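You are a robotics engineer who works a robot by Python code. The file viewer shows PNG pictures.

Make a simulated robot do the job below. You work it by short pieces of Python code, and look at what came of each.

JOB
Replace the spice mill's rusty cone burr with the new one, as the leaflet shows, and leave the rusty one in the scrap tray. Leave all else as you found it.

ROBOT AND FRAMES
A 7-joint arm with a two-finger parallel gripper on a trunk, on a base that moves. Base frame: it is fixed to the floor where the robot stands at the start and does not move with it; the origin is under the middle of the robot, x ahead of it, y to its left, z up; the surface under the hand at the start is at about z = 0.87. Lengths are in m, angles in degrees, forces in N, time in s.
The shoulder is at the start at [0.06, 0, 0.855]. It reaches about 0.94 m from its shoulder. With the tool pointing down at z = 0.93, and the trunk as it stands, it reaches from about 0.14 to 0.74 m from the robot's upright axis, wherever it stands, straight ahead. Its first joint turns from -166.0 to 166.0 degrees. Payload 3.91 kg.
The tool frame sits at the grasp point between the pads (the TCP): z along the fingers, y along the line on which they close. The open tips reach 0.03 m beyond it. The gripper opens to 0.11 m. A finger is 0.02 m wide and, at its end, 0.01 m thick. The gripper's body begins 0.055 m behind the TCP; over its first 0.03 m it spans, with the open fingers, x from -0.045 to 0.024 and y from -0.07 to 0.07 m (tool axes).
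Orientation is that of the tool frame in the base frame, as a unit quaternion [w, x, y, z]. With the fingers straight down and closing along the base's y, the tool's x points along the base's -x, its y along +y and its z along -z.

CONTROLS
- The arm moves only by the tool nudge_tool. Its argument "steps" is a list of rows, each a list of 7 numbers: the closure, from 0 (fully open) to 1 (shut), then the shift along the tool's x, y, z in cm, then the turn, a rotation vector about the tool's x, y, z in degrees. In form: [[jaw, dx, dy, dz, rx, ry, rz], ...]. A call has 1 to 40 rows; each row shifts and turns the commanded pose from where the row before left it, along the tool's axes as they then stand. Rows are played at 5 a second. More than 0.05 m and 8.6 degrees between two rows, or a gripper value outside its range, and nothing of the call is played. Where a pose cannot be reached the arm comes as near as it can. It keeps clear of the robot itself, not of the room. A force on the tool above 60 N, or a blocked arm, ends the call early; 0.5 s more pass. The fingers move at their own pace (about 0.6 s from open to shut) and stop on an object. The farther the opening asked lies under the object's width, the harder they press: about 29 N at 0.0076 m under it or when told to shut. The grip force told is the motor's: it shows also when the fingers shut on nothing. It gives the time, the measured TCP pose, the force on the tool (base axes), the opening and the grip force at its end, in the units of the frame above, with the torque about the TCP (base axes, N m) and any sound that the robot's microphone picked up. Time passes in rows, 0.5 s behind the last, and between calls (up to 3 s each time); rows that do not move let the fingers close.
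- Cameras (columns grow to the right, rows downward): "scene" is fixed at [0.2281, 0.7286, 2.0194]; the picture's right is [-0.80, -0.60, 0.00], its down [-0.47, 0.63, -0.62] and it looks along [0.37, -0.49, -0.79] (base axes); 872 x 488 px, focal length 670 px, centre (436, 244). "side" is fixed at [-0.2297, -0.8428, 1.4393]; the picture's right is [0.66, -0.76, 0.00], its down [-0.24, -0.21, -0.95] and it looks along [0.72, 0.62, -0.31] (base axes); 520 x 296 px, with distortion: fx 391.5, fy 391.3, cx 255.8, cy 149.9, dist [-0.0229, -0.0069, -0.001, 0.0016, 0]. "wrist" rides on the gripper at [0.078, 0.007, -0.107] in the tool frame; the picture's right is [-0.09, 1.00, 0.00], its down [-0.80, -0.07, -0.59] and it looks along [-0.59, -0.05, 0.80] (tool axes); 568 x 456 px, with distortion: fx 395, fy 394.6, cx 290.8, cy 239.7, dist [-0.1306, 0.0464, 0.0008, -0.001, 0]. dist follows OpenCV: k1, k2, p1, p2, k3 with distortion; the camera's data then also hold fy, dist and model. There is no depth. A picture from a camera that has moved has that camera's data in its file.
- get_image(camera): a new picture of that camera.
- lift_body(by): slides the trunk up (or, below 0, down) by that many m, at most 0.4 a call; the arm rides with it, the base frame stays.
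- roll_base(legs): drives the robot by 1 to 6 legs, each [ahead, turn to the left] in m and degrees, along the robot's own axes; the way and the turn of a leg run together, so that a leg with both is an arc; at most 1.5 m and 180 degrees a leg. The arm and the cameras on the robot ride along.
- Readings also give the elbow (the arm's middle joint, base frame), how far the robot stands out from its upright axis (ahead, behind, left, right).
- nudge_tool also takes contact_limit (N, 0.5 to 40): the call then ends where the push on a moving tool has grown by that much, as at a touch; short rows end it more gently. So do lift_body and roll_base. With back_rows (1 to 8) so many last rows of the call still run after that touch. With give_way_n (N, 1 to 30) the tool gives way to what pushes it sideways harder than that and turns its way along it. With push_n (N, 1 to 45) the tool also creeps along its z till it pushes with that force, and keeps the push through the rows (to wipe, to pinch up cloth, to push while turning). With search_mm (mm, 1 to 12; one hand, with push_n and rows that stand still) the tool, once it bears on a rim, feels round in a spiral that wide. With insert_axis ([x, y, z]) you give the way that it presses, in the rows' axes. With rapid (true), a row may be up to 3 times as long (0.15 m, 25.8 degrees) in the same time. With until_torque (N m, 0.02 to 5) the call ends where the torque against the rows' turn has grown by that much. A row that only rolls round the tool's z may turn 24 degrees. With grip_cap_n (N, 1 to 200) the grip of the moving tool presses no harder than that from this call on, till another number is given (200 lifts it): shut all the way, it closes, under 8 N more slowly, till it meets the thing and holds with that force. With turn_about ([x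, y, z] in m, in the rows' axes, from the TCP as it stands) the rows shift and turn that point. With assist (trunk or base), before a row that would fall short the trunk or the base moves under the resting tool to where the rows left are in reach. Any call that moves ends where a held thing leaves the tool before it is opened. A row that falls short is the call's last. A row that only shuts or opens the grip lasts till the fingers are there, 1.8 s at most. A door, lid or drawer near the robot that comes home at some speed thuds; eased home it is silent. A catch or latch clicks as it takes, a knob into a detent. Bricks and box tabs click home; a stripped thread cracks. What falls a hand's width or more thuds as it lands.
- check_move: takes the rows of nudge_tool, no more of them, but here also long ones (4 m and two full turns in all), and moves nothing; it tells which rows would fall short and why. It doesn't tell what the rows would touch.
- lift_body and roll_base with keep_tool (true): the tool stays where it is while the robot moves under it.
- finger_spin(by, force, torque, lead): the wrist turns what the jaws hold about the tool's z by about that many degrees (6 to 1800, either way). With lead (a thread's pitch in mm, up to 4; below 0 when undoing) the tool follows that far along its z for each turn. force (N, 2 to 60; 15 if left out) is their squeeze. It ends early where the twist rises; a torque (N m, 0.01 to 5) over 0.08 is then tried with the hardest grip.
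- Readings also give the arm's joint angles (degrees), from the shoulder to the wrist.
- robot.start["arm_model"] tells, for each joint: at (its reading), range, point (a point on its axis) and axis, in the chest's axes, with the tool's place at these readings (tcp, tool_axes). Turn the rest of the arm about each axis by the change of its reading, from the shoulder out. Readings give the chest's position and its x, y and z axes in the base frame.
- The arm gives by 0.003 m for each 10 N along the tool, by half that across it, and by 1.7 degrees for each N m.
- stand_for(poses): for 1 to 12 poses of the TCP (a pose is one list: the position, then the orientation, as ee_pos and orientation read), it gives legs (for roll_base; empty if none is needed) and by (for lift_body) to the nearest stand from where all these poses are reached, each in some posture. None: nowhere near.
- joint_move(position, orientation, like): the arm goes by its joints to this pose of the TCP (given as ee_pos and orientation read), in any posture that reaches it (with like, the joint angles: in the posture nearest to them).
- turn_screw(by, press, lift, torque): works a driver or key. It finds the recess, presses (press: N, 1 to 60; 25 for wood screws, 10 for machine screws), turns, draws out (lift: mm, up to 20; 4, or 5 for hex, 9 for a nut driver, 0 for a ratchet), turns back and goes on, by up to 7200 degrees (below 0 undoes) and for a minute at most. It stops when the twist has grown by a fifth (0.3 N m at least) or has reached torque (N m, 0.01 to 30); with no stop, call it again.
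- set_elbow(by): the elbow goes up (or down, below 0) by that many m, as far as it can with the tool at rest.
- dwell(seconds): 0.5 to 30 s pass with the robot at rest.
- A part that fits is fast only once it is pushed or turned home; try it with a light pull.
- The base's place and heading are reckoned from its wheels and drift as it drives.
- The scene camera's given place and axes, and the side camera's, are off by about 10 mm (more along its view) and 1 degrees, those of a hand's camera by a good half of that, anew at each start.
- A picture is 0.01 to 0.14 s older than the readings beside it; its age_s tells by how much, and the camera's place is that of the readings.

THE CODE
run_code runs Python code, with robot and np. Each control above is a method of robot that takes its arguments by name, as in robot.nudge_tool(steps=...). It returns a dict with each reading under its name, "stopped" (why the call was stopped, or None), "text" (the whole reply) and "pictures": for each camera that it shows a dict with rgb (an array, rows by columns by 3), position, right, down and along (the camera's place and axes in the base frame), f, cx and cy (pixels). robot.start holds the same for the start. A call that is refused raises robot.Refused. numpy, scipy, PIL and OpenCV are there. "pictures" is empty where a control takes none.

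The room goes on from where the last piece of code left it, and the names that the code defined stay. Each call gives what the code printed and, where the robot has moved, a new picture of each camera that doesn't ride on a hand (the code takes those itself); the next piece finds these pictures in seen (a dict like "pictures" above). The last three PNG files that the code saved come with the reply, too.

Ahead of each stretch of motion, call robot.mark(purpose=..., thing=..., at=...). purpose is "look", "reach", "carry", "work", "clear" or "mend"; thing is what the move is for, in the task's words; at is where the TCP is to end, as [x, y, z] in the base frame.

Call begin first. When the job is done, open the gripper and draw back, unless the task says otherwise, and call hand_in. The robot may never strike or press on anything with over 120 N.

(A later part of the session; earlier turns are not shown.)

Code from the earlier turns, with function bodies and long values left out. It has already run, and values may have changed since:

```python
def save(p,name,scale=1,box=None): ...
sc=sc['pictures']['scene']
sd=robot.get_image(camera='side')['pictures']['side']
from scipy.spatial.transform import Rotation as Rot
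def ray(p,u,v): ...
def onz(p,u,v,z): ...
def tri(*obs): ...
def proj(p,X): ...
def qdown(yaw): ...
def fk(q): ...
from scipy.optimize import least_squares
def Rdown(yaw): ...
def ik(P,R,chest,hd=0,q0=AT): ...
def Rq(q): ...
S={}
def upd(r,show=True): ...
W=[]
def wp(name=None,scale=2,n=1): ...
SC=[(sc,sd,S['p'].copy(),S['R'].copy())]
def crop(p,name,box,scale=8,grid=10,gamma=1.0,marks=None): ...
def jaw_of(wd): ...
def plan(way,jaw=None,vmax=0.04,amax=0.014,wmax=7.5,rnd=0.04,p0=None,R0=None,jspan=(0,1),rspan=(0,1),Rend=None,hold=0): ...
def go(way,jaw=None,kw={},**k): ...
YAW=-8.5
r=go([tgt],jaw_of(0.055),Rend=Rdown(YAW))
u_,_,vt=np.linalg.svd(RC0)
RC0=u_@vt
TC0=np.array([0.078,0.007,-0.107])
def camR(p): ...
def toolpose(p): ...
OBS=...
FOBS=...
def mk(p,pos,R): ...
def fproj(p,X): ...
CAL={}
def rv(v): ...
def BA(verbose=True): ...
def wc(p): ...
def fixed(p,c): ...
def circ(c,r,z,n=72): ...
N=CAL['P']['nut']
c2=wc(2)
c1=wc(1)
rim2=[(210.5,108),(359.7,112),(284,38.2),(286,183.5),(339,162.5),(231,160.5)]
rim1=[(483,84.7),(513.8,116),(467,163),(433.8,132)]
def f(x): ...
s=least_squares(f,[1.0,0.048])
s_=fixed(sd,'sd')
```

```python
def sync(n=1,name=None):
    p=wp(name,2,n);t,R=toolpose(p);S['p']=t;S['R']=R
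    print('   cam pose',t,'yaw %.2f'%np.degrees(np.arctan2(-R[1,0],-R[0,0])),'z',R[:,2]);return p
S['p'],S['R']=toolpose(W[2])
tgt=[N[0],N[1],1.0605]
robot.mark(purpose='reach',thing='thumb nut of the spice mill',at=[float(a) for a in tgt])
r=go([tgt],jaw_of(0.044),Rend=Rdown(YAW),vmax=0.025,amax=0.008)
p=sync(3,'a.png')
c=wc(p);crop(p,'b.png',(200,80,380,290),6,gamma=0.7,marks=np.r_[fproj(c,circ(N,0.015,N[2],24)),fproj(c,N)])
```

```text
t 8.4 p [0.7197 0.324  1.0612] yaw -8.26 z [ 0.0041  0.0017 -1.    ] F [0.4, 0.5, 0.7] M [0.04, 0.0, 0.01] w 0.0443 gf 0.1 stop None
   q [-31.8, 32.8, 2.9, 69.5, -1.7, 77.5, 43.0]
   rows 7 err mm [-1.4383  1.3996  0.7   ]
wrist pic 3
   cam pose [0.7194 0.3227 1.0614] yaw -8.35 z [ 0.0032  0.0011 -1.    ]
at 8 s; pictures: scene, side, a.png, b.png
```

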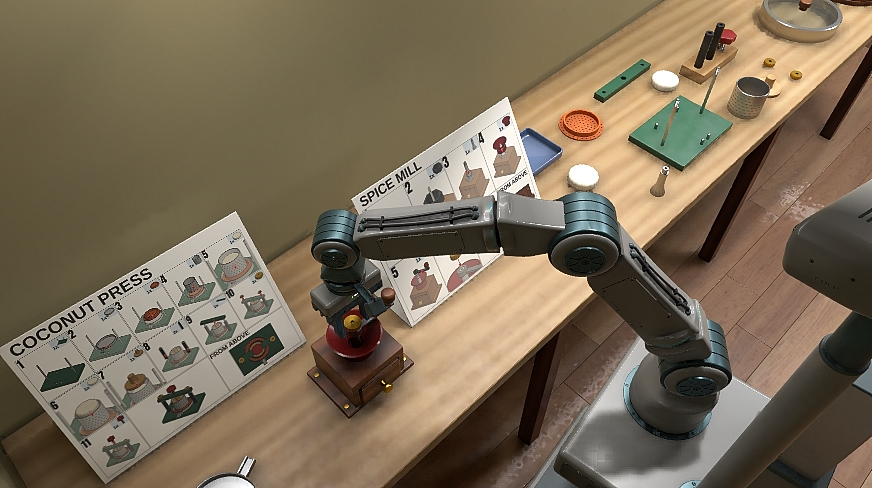

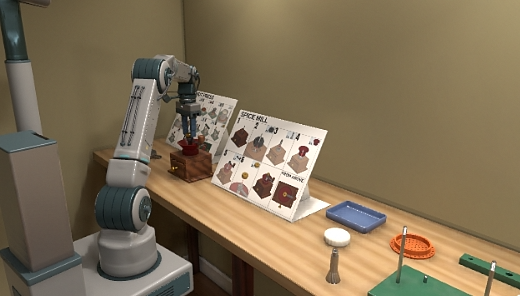

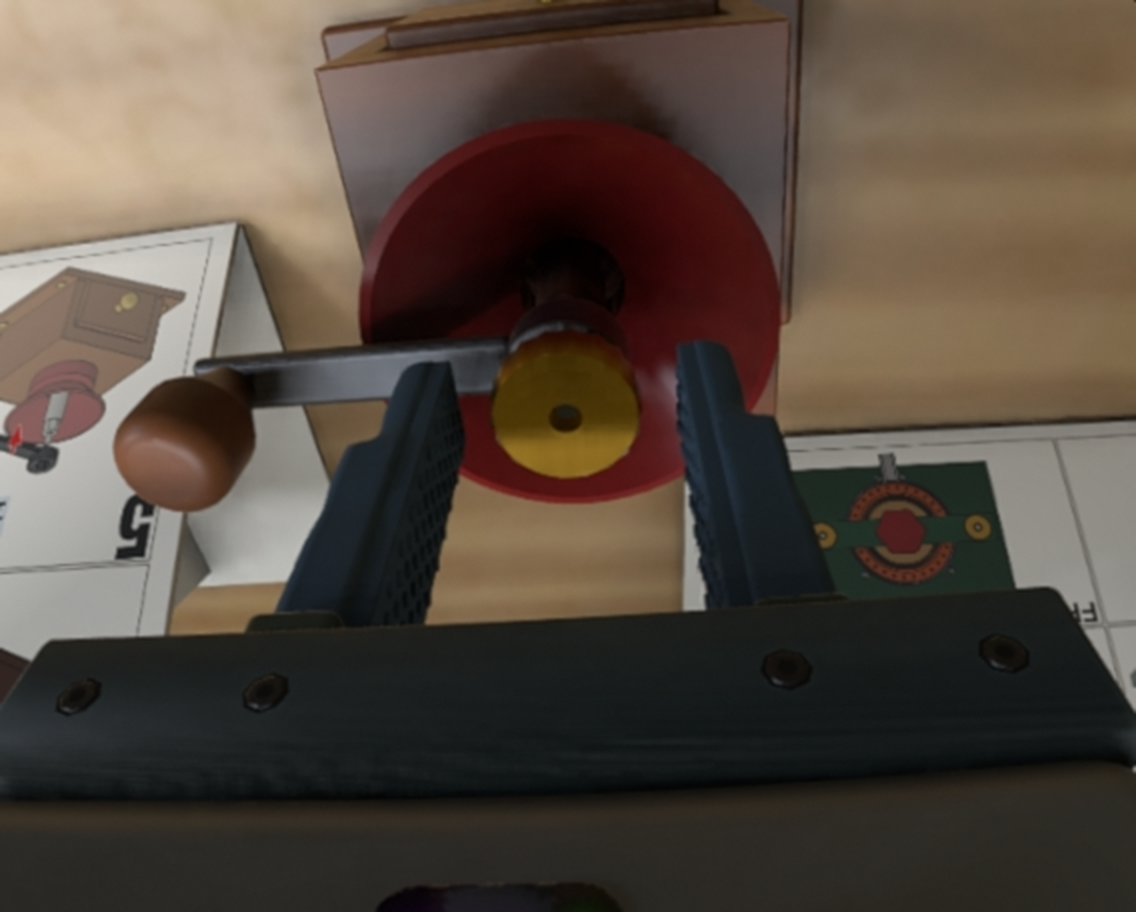

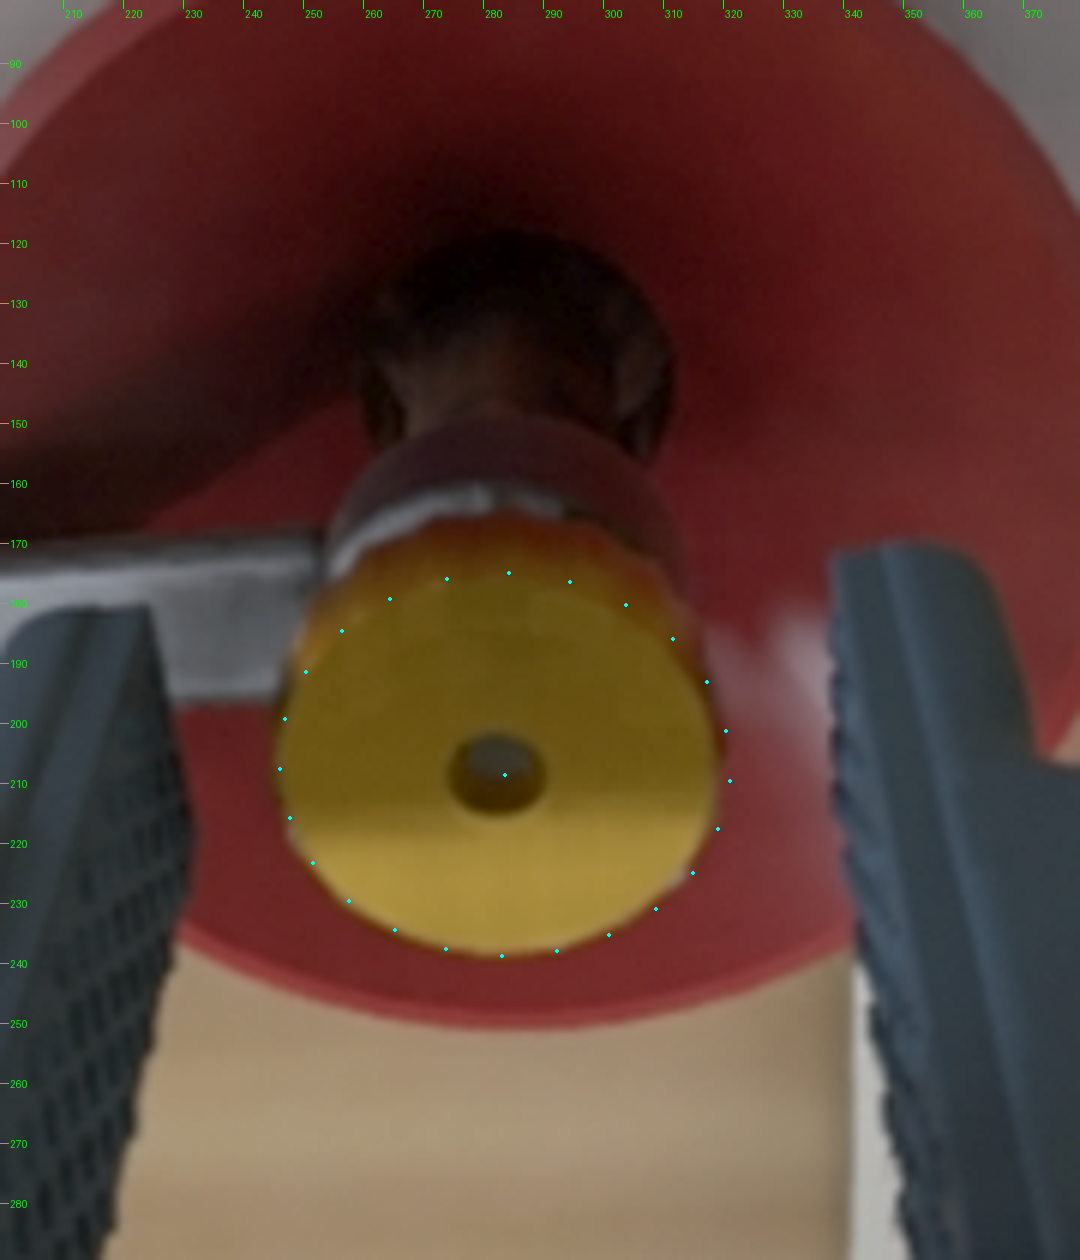

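```python
crop(W[3],'a.png',(100,0,200,130),9,gamma=0.6)
crop(W[3],'b.png',(330,0,430,230),6,gamma=0.6)
OBS+=[('nut',3,282.3,208.5,.3),('A',3,157.6,34.5,.6),('B',3,393.2,8.5,.7),('BL',3,118.3,111.3,.6)]
FOBS+=[(0.044,1,-1,224.3,180.2),(0.044,1,1,337.9,171.5),(0.044,-1,-1,232.3,218.5)]
BA()
N=CAL['P']['nut'];c=wc(3);ct=mk(W[3],CAL['C']['tool']['position'],camR(CAL['C']['tool']))
Rt=camR(c)@camR(ct).T;tt=c['position']-Rt@ct['position'];print('tool',tt,'nut in tool',Rt.T@(N-tt)*1000)
```

```text
cost 16.887722999895665 n 165
wrist [ 3.1871  4.7355 -4.8123] [ 0.138  -0.4635 -0.2601] +- [0.5602 0.36   0.9244] [0.1371 0.1165 0.091 ]
sc [-7.6936 -2.0666  4.1265] [ 0.8548 -0.6538 -0.8181]
sd [-2.3502 16.0206  6.8037] [0.3878 0.6335 0.1984]
finger [-0.598   0.8482  0.062 ]
pose 0 [-0.031  -0.1914  0.0066] [-0.0217  0.0072 -0.0077]
pose 1 [0.2547 0.1937 0.1391] [ 0.0203 -0.0244 -0.0189]
pose 2 [-0.3617 -0.1454 -0.1611] [0.0293 0.0316 0.008 ]
pose 3 [ 0.1425  0.1231 -0.0037] [-0.0216 -0.0137  0.0033]
A [0.6534 0.2716 0.9573] [0.6918 0.6056 1.5084]
B [0.6697 0.3894 0.9573] [0.7202 0.577  1.5198]
BL [0.702  0.1908 0.8763] [0.9063 0.8338 1.5739]
BR [ 0.6452 -0.2242  0.8763] [1.4638 1.7214 1.5929]
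C [0.7716 0.2552 0.9573] [0.9373 0.7114 1.5161]
D [0.7879 0.3736 0.9573] [0.9969 0.6416 1.5222]
S1 [0.6665 0.2581 0.8812] [0.9689 0.7772 1.9135]
S2 [0.7551 0.2458 0.8812] [1.1793 0.8458 1.9192]
TL [0.8505 0.1698 1.1354] [1.5808 0.8344 1.7982]
TR [ 0.7929 -0.244   1.1354] [1.8197 2.1587 1.804 ]
btop [ 0.4852 -0.4561  0.9506] [2.4347 3.1823 2.685 ]
nut [0.7206 0.3224 1.0393] [0.7441 0.4153 1.2869]
rod1 [ 0.5427 -0.5884  1.0337] [2.8595 3.5093 2.7235]
rod2 [ 0.5183 -0.7619  1.0337] [3.2929 4.0787 2.7984]
fing res [-0.4829  0.2629 -0.0342  0.1089  0.0231  0.1533  0.0605 -0.3594 -0.0545
 -0.1459 -0.3795 -0.2164  0.1557 -0.18    0.3169  0.0333  0.0947 -0.0441
  0.3408  0.3978]
tool [0.7195 0.3228 1.0614] nut in tool [-1.0401 -0.2207 22.0712]
at 8 s; pictures: a.png, b.png
```

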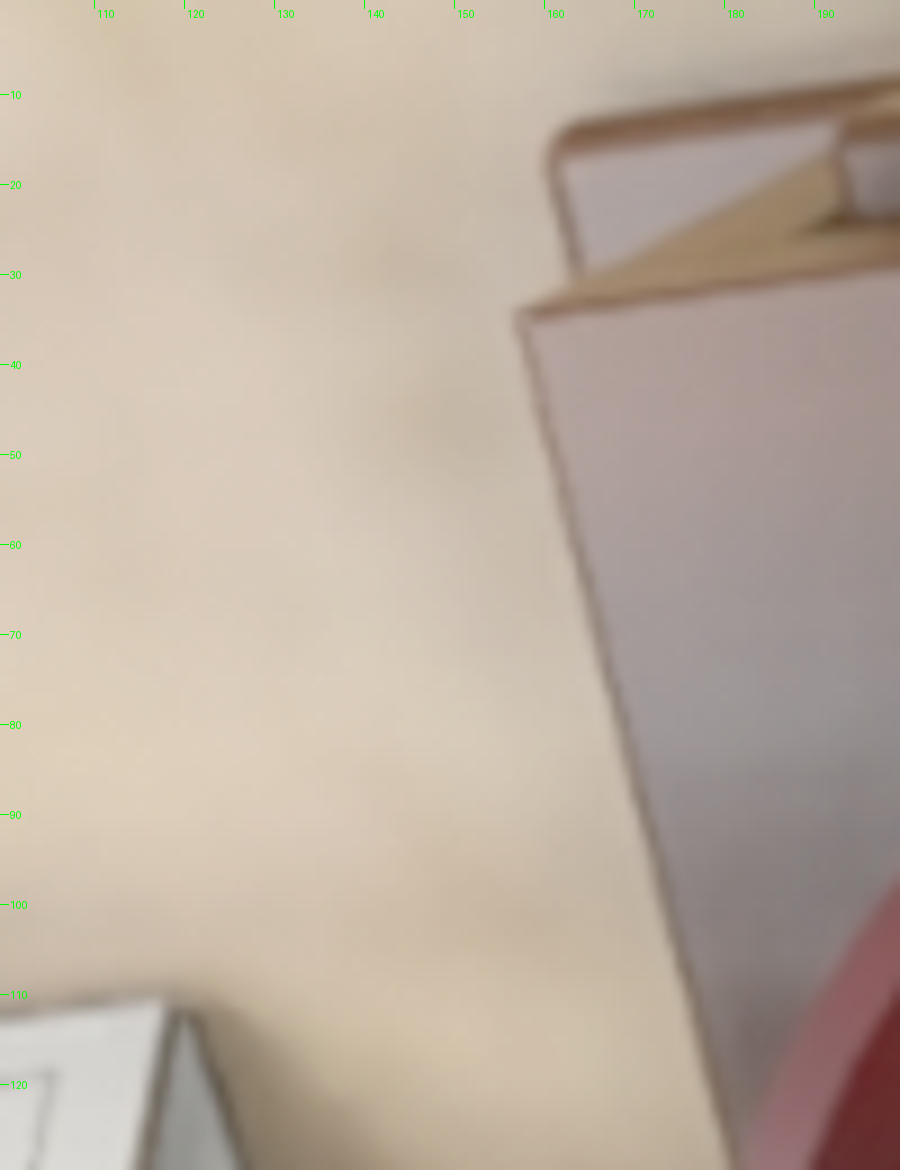

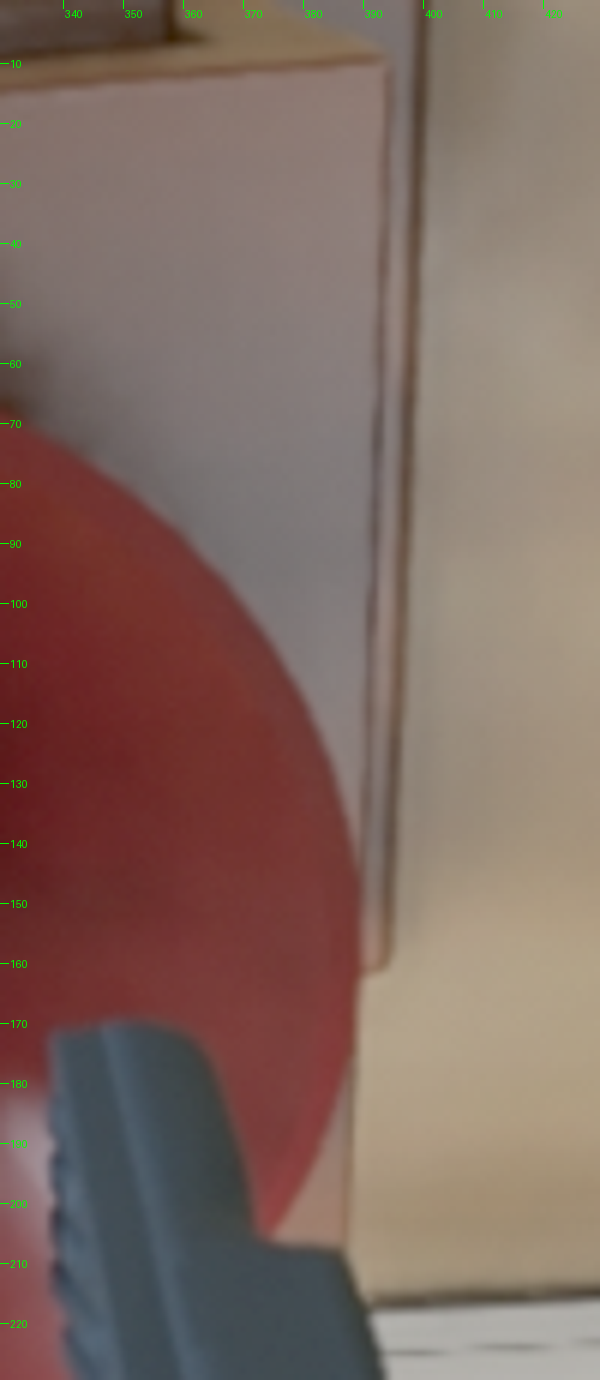

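```python
robot.mark(purpose='work',thing='thumb nut of the spice mill',at=[0.7206,0.3224,1.062])
r=upd(robot.nudge_tool(steps=[[jaw_of(0.036),-0.11,-0.02,0.08,0,0,0]]));S['jaw']=jaw_of(0.036)
r=upd(robot.finger_spin(by=-360,force=20,torque=0.6,lead=-1.5));print(r['text'])
p=sync(3,'a.png')
c=wc(p);crop(p,'b.png',(200,80,380,290),6,gamma=0.7,marks=np.r_[fproj(c,circ(N,0.015,N[2],24)),fproj(c,N)])
```

```text
t 9.2 p [0.7218 0.3242 1.0617] yaw -8.49 z [ 0.0001  0.002  -1.    ] F [0.5, -0.4, 0.1] M [0.01, 0.0, 0.03] w 0.036 gf 0.1 stop None
   q [-31.6, 33.0, 2.9, 69.3, -1.4, 77.6, 43.0]
t 31.7 p [0.7215 0.3244 1.062 ] yaw 171.51 z [-0.0104 -0.0052 -0.9999] F [-0.2, -0.5, 0.0] M [0.01, 0.0, 0.01] w 0.0465 gf 0.1 stop None
   q [-12.0, 37.9, 38.3, 68.4, -22.4, 81.6, -123.9]
t: 31.7
ee_pos: [0.7215, 0.3244, 1.062]
orientation: [0.003, 0.997, -0.074, -0.005]
contact_force: [-0.2, -0.5, 0.0]
mean force: [0.15, -0.17, 0.03]
moment: [0.01, 0.0, 0.01]
gripper_width: 0.0465
gripper_force: 0.1
joint angles: [-12.0, 37.9, 38.3, 68.4, -22.4, 81.6, -123.9]
elbow: [0.4778, 0.0762, 1.288]
trunk travel left (down, up): [-0.45, 0.16]
robot x, y, heading: [0.1659, -0.0031, -0.1]
stands out: [0.655, 0.25, 0.384, 0.258]
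chest position: [0.1704, -0.0011, 1.0043]
chest axes: [[1.0, 0.0008, -0.0001], [-0.0008, 1.0, -0.0002], [0.0001, 0.0002, 1.0]]
fingers rolled: -360.0
strokes: 3
wrist pic 4
   cam pose [0.7194 0.3241 1.0607] yaw 171.55 z [-0.0108 -0.0049 -0.9999]
at 32 s; pictures: scene, side, a.png, b.png
```

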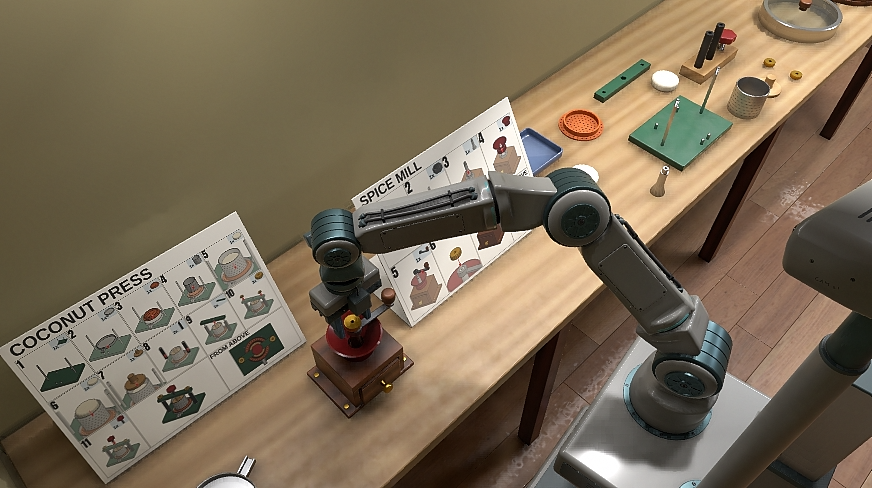

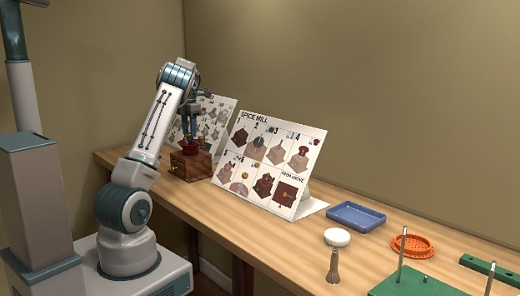

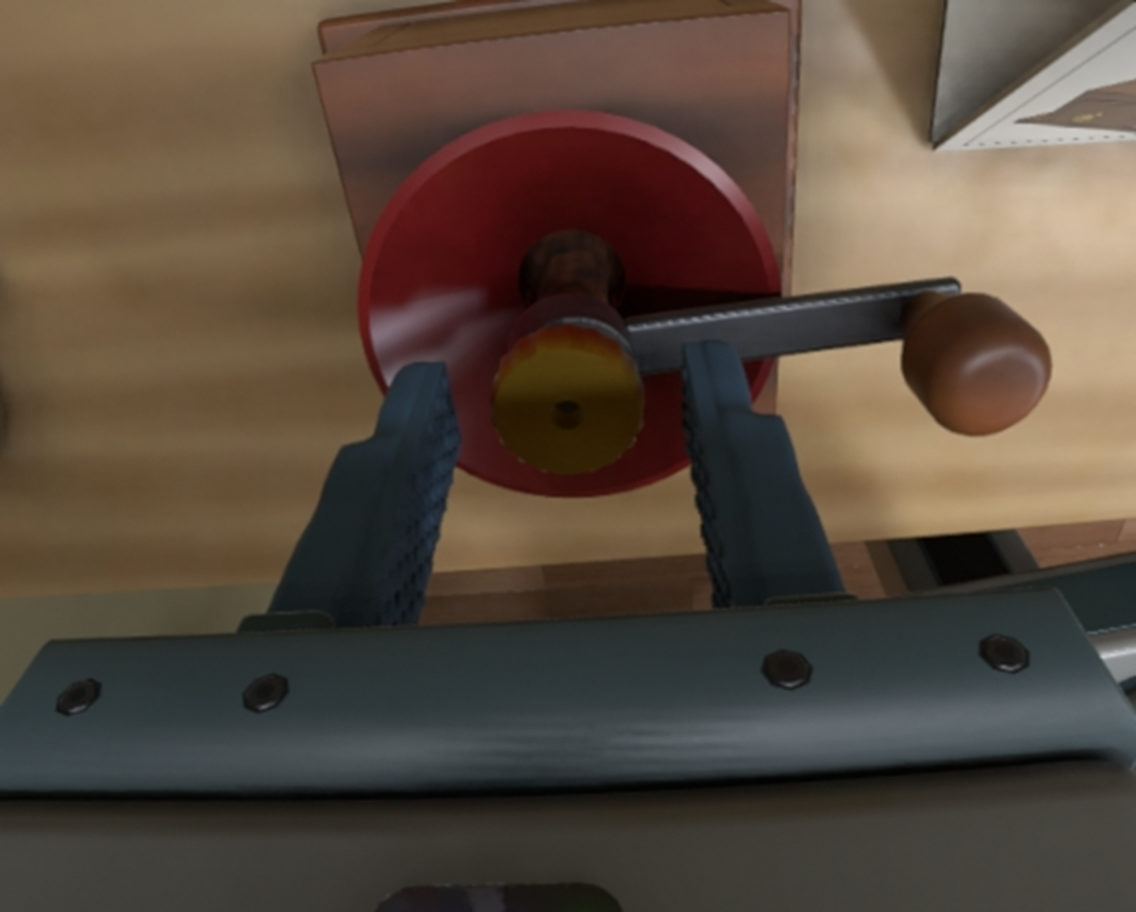

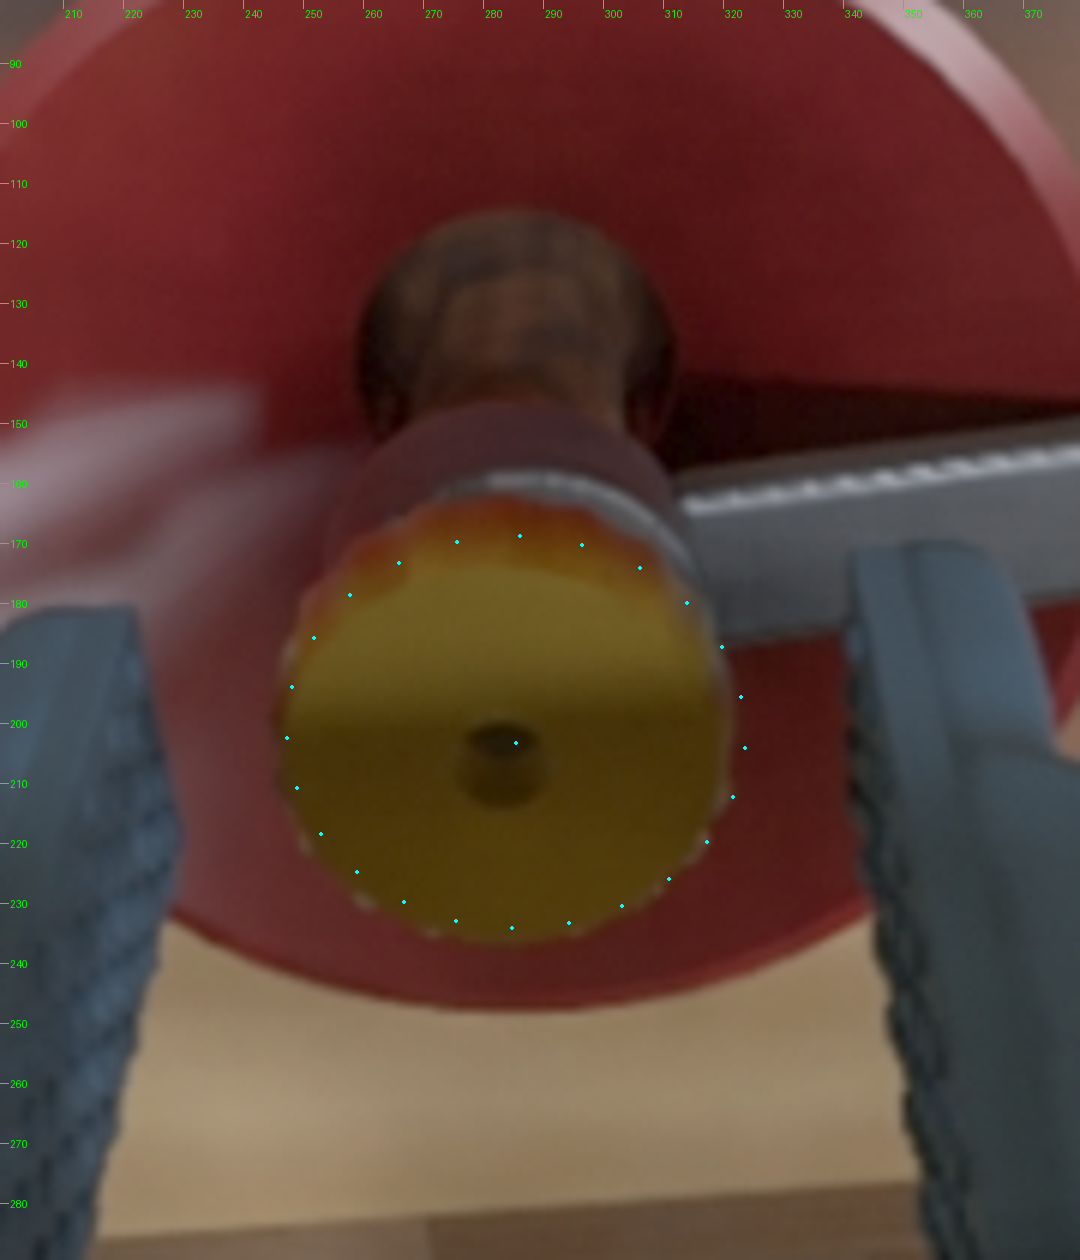

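```python
crop(W[4],'a.png',(130,0,230,70),10,gamma=0.6)
crop(W[4],'b.png',(370,0,490,90),9,gamma=0.6)
def edgefit(p,c,r,z,cam=None,span=3.0,chan=None,angs=None,sign=0):
    """find strongest gradient normal to the projected circle"""
    from scipy.ndimage import map_coordinates,gaussian_filter
    im=p['rgb'].astype(float);cam=cam or wc(p)
    a=np.radians(np.arange(0,360,5) if angs is None else np.array(angs));out=[]
    for t in a:
        d=np.array([np.cos(t),np.sin(t),0]);X=np.array([c[0],c[1],z])
        u0=fproj(cam,X+r*d)[0];tg=fproj(cam,X+r*d+1e-4*np.array([-d[1],d[0],0]))[0]-u0;n=np.array([tg[1],-tg[0]]);n/=np.linalg.norm(n)
        s=np.arange(-span,span+.01,0.1);pts=u0+s[:,None]*n
        pr=np.stack([map_coordinates(im[...,k],[pts[:,1],pts[:,0]],order=3,mode='nearest') for k in range(3)],1)
        g=np.linalg.norm(np.gradient(pr,axis=0),axis=1);k=g.argmax()
        if 0<k<len(s)-1: out.append((*pts[k],g[k]*10,np.degrees(t)))
    return np.array(out)
def fitcirc(cam,pts,c,r,z,free='xyz'):
    def un(x):
        v=dict(x=c[0],y=c[1],z=z,r=r);v.update(dict(zip(free,x)));return v
    rays=[ray(cam,u,v) for u,v in pts[:,:2]];o=rays[0][0];D=np.array([d for _,d in rays])
    def f(x):
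        v=un(x);P=o+D*((v['z']-o[2])/D[:,2])[:,None];return (np.hypot(P[:,0]-v['x'],P[:,1]-v['y'])-v['r'])*1000
    v0=dict(x=c[0],y=c[1],z=z,r=r)
    s=least_squares(f,[v0[k] for k in free],loss='soft_l1',f_scale=0.15,x_scale=0.001);return {k:round(float(a),5) for k,a in un(s.x).items()},float(np.median(np.abs(s.fun)))
OBS+=[('D',4,156.3,31.3,.6),('C',4,394.2,5.3,.7),('BL',4,466.0,74.8,.7)]
BA();N=CAL['P']['nut']
for i in (1,2,3,4):
    e=edgefit(W[i],N,0.05,1.003,wc(i));print(i,fitcirc(wc(i),e,N,0.05,1.003,'xyz'))
print('nut4',tri((wc(4),283.4,206.3),({'position':N+[0,0,1],'right':np.array([1.,0,0]),'down':np.array([0,-1.,0]),'along':np.array([0,0,-1.]),'f':1,'cx':0,'cy':0},0,0)))
```

```text
cost 18.807978826764653 n 177
wrist [ 3.4211  4.5492 -5.3473] [ 0.1679 -0.3918 -0.2441] +- [0.5189 0.2871 0.7525] [0.1149 0.0889 0.0852]
sc [-7.2678 -2.8286  4.3118] [ 0.8128 -0.657  -0.8275]
sd [-2.7071 16.3303  6.4785] [0.4161 0.6277 0.2013]
finger [-0.5668  0.9736  0.0647]
pose 0 [-0.0247 -0.1792  0.0221] [-0.0203  0.0057 -0.0072]
pose 1 [0.2739 0.2003 0.0971] [ 0.0146 -0.0268 -0.0173]
pose 2 [-0.4538 -0.1079 -0.3306] [0.0309 0.0352 0.0099]
pose 3 [ 0.0518  0.2725 -0.0189] [-0.0183 -0.0124  0.0057]
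pose 4 [ 0.1401 -0.198   0.1997] [-0.0053 -0.0004 -0.0065]
A [0.653  0.272  0.9582] [0.4315 0.444  1.089 ]
B [0.6692 0.3896 0.9583] [0.4414 0.4708 1.0954]
BL [0.7018 0.1912 0.8764] [0.508  0.5861 1.3427]
BR [ 0.645  -0.2237  0.8764] [1.2349 1.4727 1.3677]
C [0.7707 0.256  0.9583] [0.4646 0.4886 1.085 ]
D [0.787  0.3737 0.9583] [0.4915 0.4888 1.0855]
S1 [0.666  0.2586 0.8819] [0.7275 0.6101 1.7711]
S2 [0.7545 0.2463 0.8819] [0.9374 0.6755 1.7777]
TL [0.8502 0.1701 1.1357] [1.4665 0.7819 1.7116]
TR [ 0.7925 -0.2433  1.1357] [1.6948 2.0035 1.7179]
btop [ 0.4851 -0.4555  0.9507] [2.3289 2.9864 2.5707]
nut [0.72   0.3227 1.0402] [0.4216 0.3177 0.976 ]
rod1 [ 0.5427 -0.5878  1.0335] [2.7678 3.312  2.6316]
rod2 [ 0.5183 -0.7613  1.0335] [3.2029 3.858  2.7062]
fing res [-0.3534  0.277   0.066   0.1454 -0.1583  0.1668 -0.1252 -0.3591 -0.0971
 -0.1217 -0.2806 -0.2149  0.0914 -0.1442  0.2343  0.0597  0.2464 -0.0453
  0.2387  0.4337]
1 ({'x': 0.72104, 'y': 0.32387, 'z': 1.00201, 'r': 0.05}, 0.142005318012995)
2 ({'x': 0.7206, 'y': 0.32247, 'z': 1.00318, 'r': 0.05}, 0.07691695666067755)
3 ({'x': 0.72071, 'y': 0.32262, 'z': 1.00332, 'r': 0.05}, 0.07367657411901096)
4 ({'x': 0.71959, 'y': 0.32334, 'z': 1.00299, 'r': 0.05}, 0.07704888847575447)
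nut4 (array([0.7201, 0.323 , 1.0405]), [0.0003, 0.0003])
at 32 s; pictures: a.png, b.png
```

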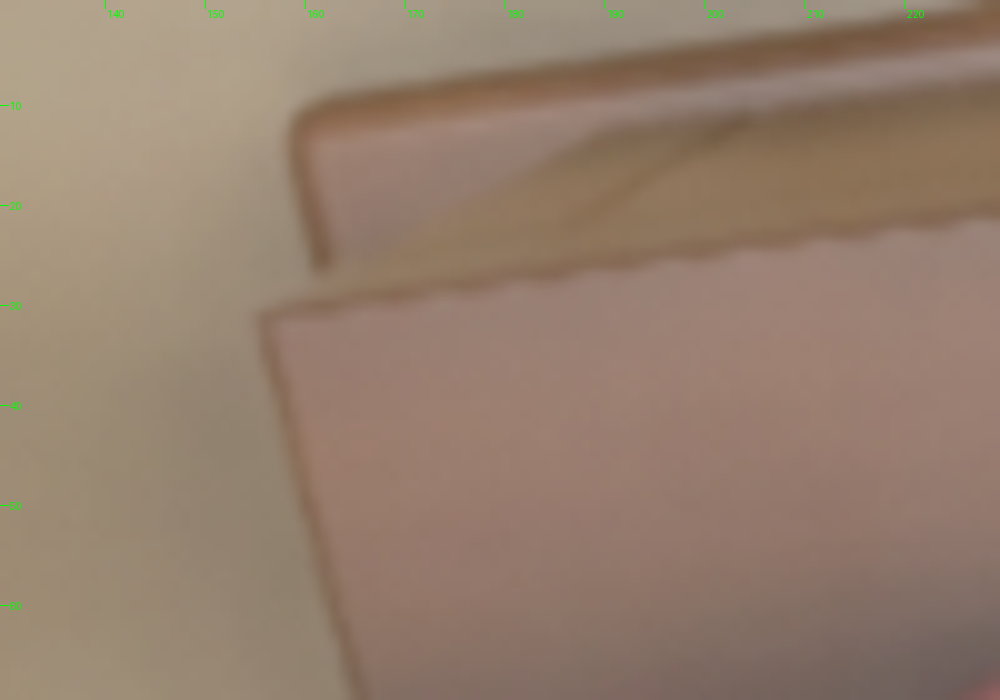

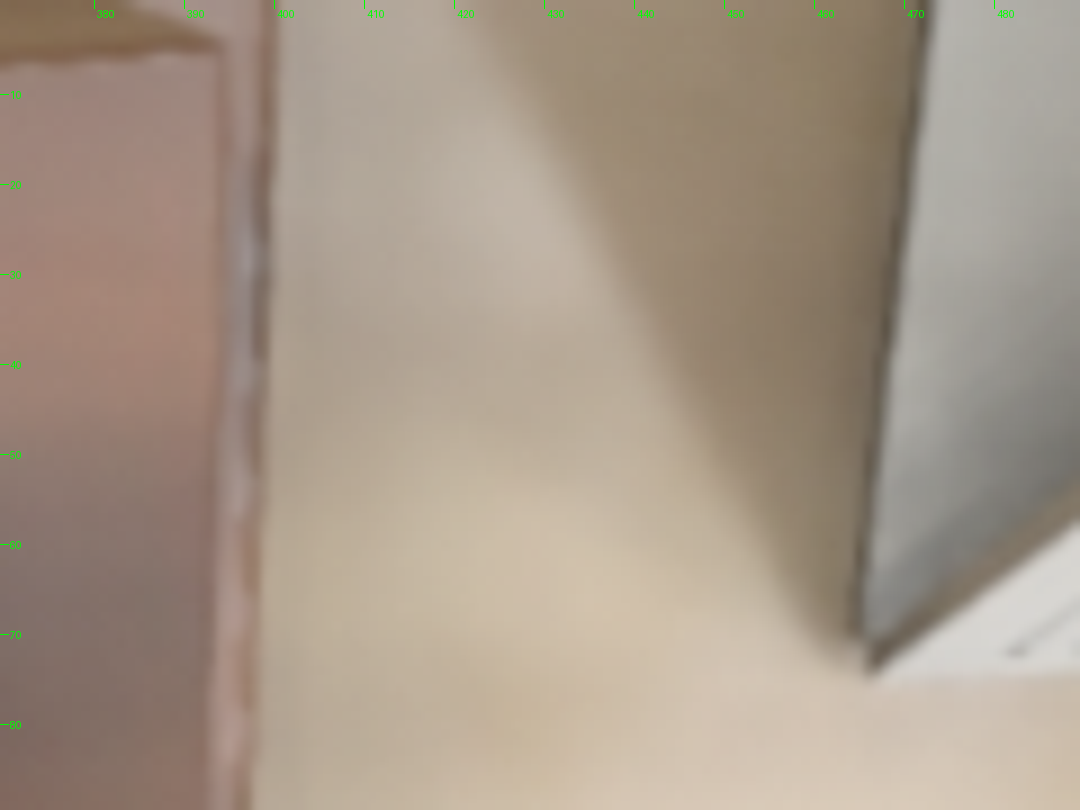

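```python
r=upd(robot.finger_spin(by=-1800,force=15,lead=-1.2));print(r['text'])
p=sync(3,'a.png')
c=wc(p);crop(p,'b.png',(200,80,380,290),6,gamma=0.6,marks=np.r_[fproj(c,circ(N,0.015,N[2],24)),fproj(c,N)])
```

```text
t 100.7 p [0.7203 0.3243 1.0645] yaw -147.96 z [-0.0167 -0.0215 -0.9996] F [0.4, -0.1, 0.0] M [0.02, -0.01, -0.01] w 0.0453 gf 0.0 stop None
   q [-9.7, 39.9, 44.3, 67.1, -27.0, 84.4, -161.9]
t: 100.7
ee_pos: [0.7203, 0.3243, 1.0645]
orientation: [0.008, 0.961, 0.276, -0.011]
contact_force: [0.4, -0.1, 0.0]
mean force: [-0.18, 0.0, 0.19]
moment: [0.02, -0.01, -0.01]
gripper_width: 0.0453
gripper_force: 0.0
joint angles: [-9.7, 39.9, 44.3, 67.1, -27.0, 84.4, -161.9]
elbow: [0.4857, 0.0664, 1.2787]
trunk travel left (down, up): [-0.45, 0.16]
robot x, y, heading: [0.1659, -0.0031, -0.1]
stands out: [0.65, 0.25, 0.388, 0.258]
chest position: [0.1704, -0.0011, 1.0043]
chest axes: [[1.0, 0.0008, -0.0001], [-0.0008, 1.0, -0.0002], [0.0001, 0.0002, 1.0]]
fingers rolled: -940.0
strokes: 6
wrist pic 5
   cam pose [0.7203 0.3227 1.0646] yaw -147.91 z [-0.0164 -0.0209 -0.9996]
at 101 s; pictures: scene, side, a.png, b.png
```

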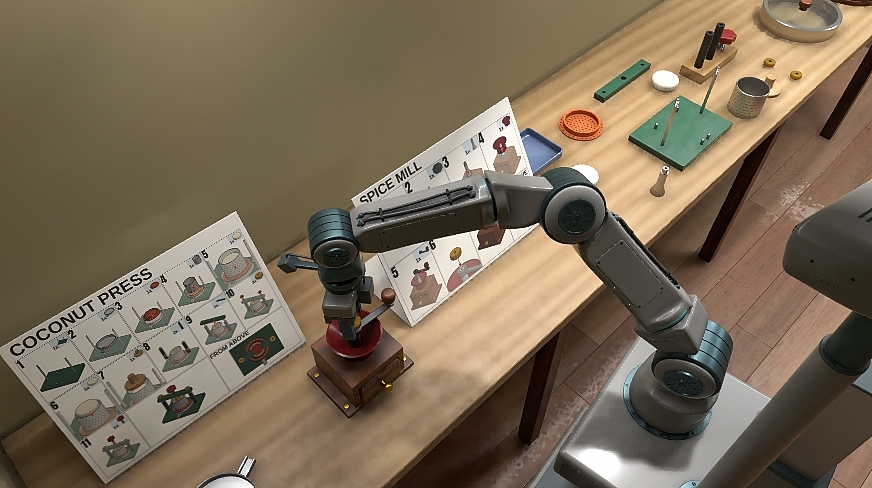

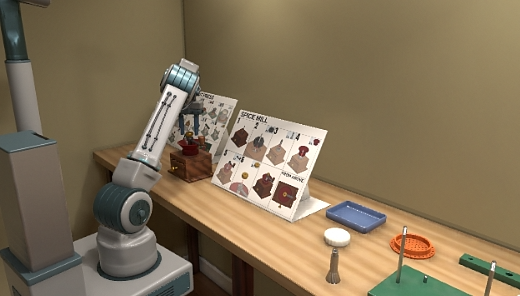

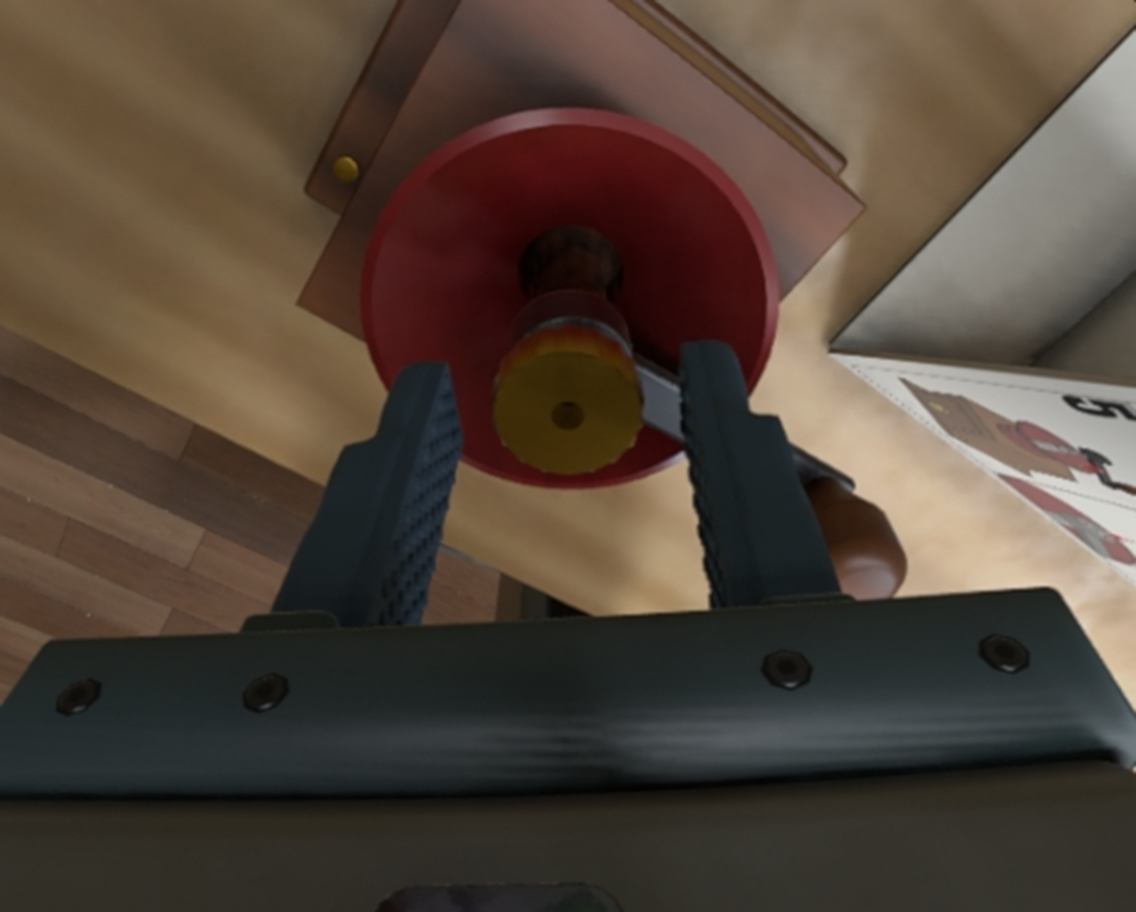

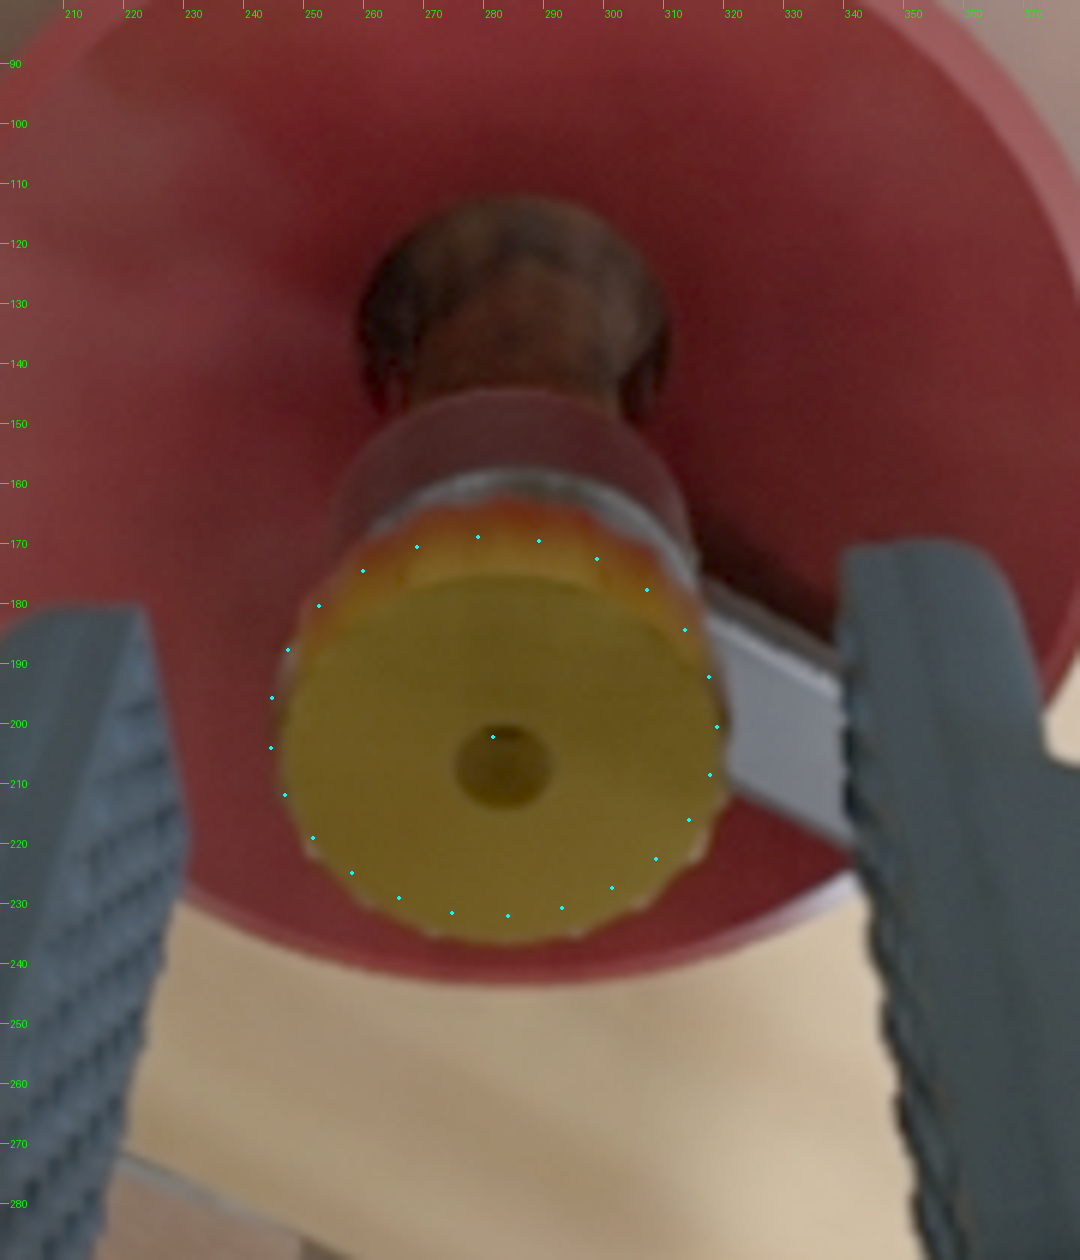

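```python
def yaw_of(R): return np.degrees(np.arctan2(-R[1,0],-R[0,0]))
AXIS=np.array([0.7201,0.3228])
S['jaw']=jaw_of(0.0453)
vert=lambda xy:({'position':np.array([xy[0],xy[1],2.]),'right':np.array([1.,0,0]),'down':np.array([0,-1.,0]),'along':np.array([0,0,-1.]),'f':1,'cx':0,'cy':0},0,0)
print('nut5',tri((wc(5),283.3,207.2),vert(AXIS)))
r=go([[AXIS[0],AXIS[1],1.0648]],Rend=Rdown(yaw_of(S['R'])))
p=sync(1)
r=upd(robot.finger_spin(by=-1800,force=15,lead=-1.0));print(r['text'])
p=sync(3,'a.png')
c=wc(p);crop(p,'b.png',(200,80,380,290),6,gamma=0.6,marks=np.r_[fproj(c,circ(N,0.015,N[2],24)),fproj(c,N)])
```

```text
nut5 (array([0.7202, 0.3225, 1.044 ]), [0.0003, 0.0003])
t 101.4 p [0.7205 0.3245 1.0651] yaw -147.95 z [ 0.0014  0.0025 -1.    ] F [0.0, 0.7, 0.2] M [0.01, 0.02, 0.03] w 0.0453 gf 0.1 stop None
   q [-8.6, 39.0, 44.8, 68.7, -26.5, 82.2, -161.9]
   rows 1 err mm [0.4 1.7 0.3]
wrist pic 6
   cam pose [0.7205 0.322  1.0641] yaw -147.77 z [-0.0006  0.0025 -1.    ]
t 117.7 p [0.72   0.3224 1.0717] yaw -148.09 z [-0.0005  0.0019 -1.    ] F [0.1, 0.1, 0.1] M [0.0, -0.03, 0.01] w 0.0295 gf 13.8 stop it has come off its thread and is still held
   q [-8.8, 38.7, 44.7, 68.1, -26.2, 83.0, -162.0]
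t: 117.7
ee_pos: [0.72, 0.3224, 1.0717]
orientation: [-0.001, 0.962, 0.275, 0.0]
contact_force: [0.1, 0.1, 0.1]
moment: [0.0, -0.03, 0.01]
gripper_width: 0.0295
gripper_force: 13.8
joint angles: [-8.8, 38.7, 44.7, 68.1, -26.2, 83.0, -162.0]
elbow: [0.4818, 0.0635, 1.2838]
trunk travel left (down, up): [-0.45, 0.16]
robot x, y, heading: [0.1659, -0.0031, -0.1]
stands out: [0.647, 0.25, 0.384, 0.258]
chest position: [0.1705, -0.001, 1.0043]
chest axes: [[1.0, 0.0007, -0.0001], [-0.0007, 1.0, -0.0002], [0.0001, 0.0002, 1.0]]
fingers rolled: -180.0
strokes: 2
stopped: it has come off its thread and is still held
wrist pic 7
   cam pose [0.7203 0.3221 1.07  ] yaw -148.14 z [-0.0014  0.0009 -1.    ]
at 118 s; pictures: scene, side, a.png, b.png
```

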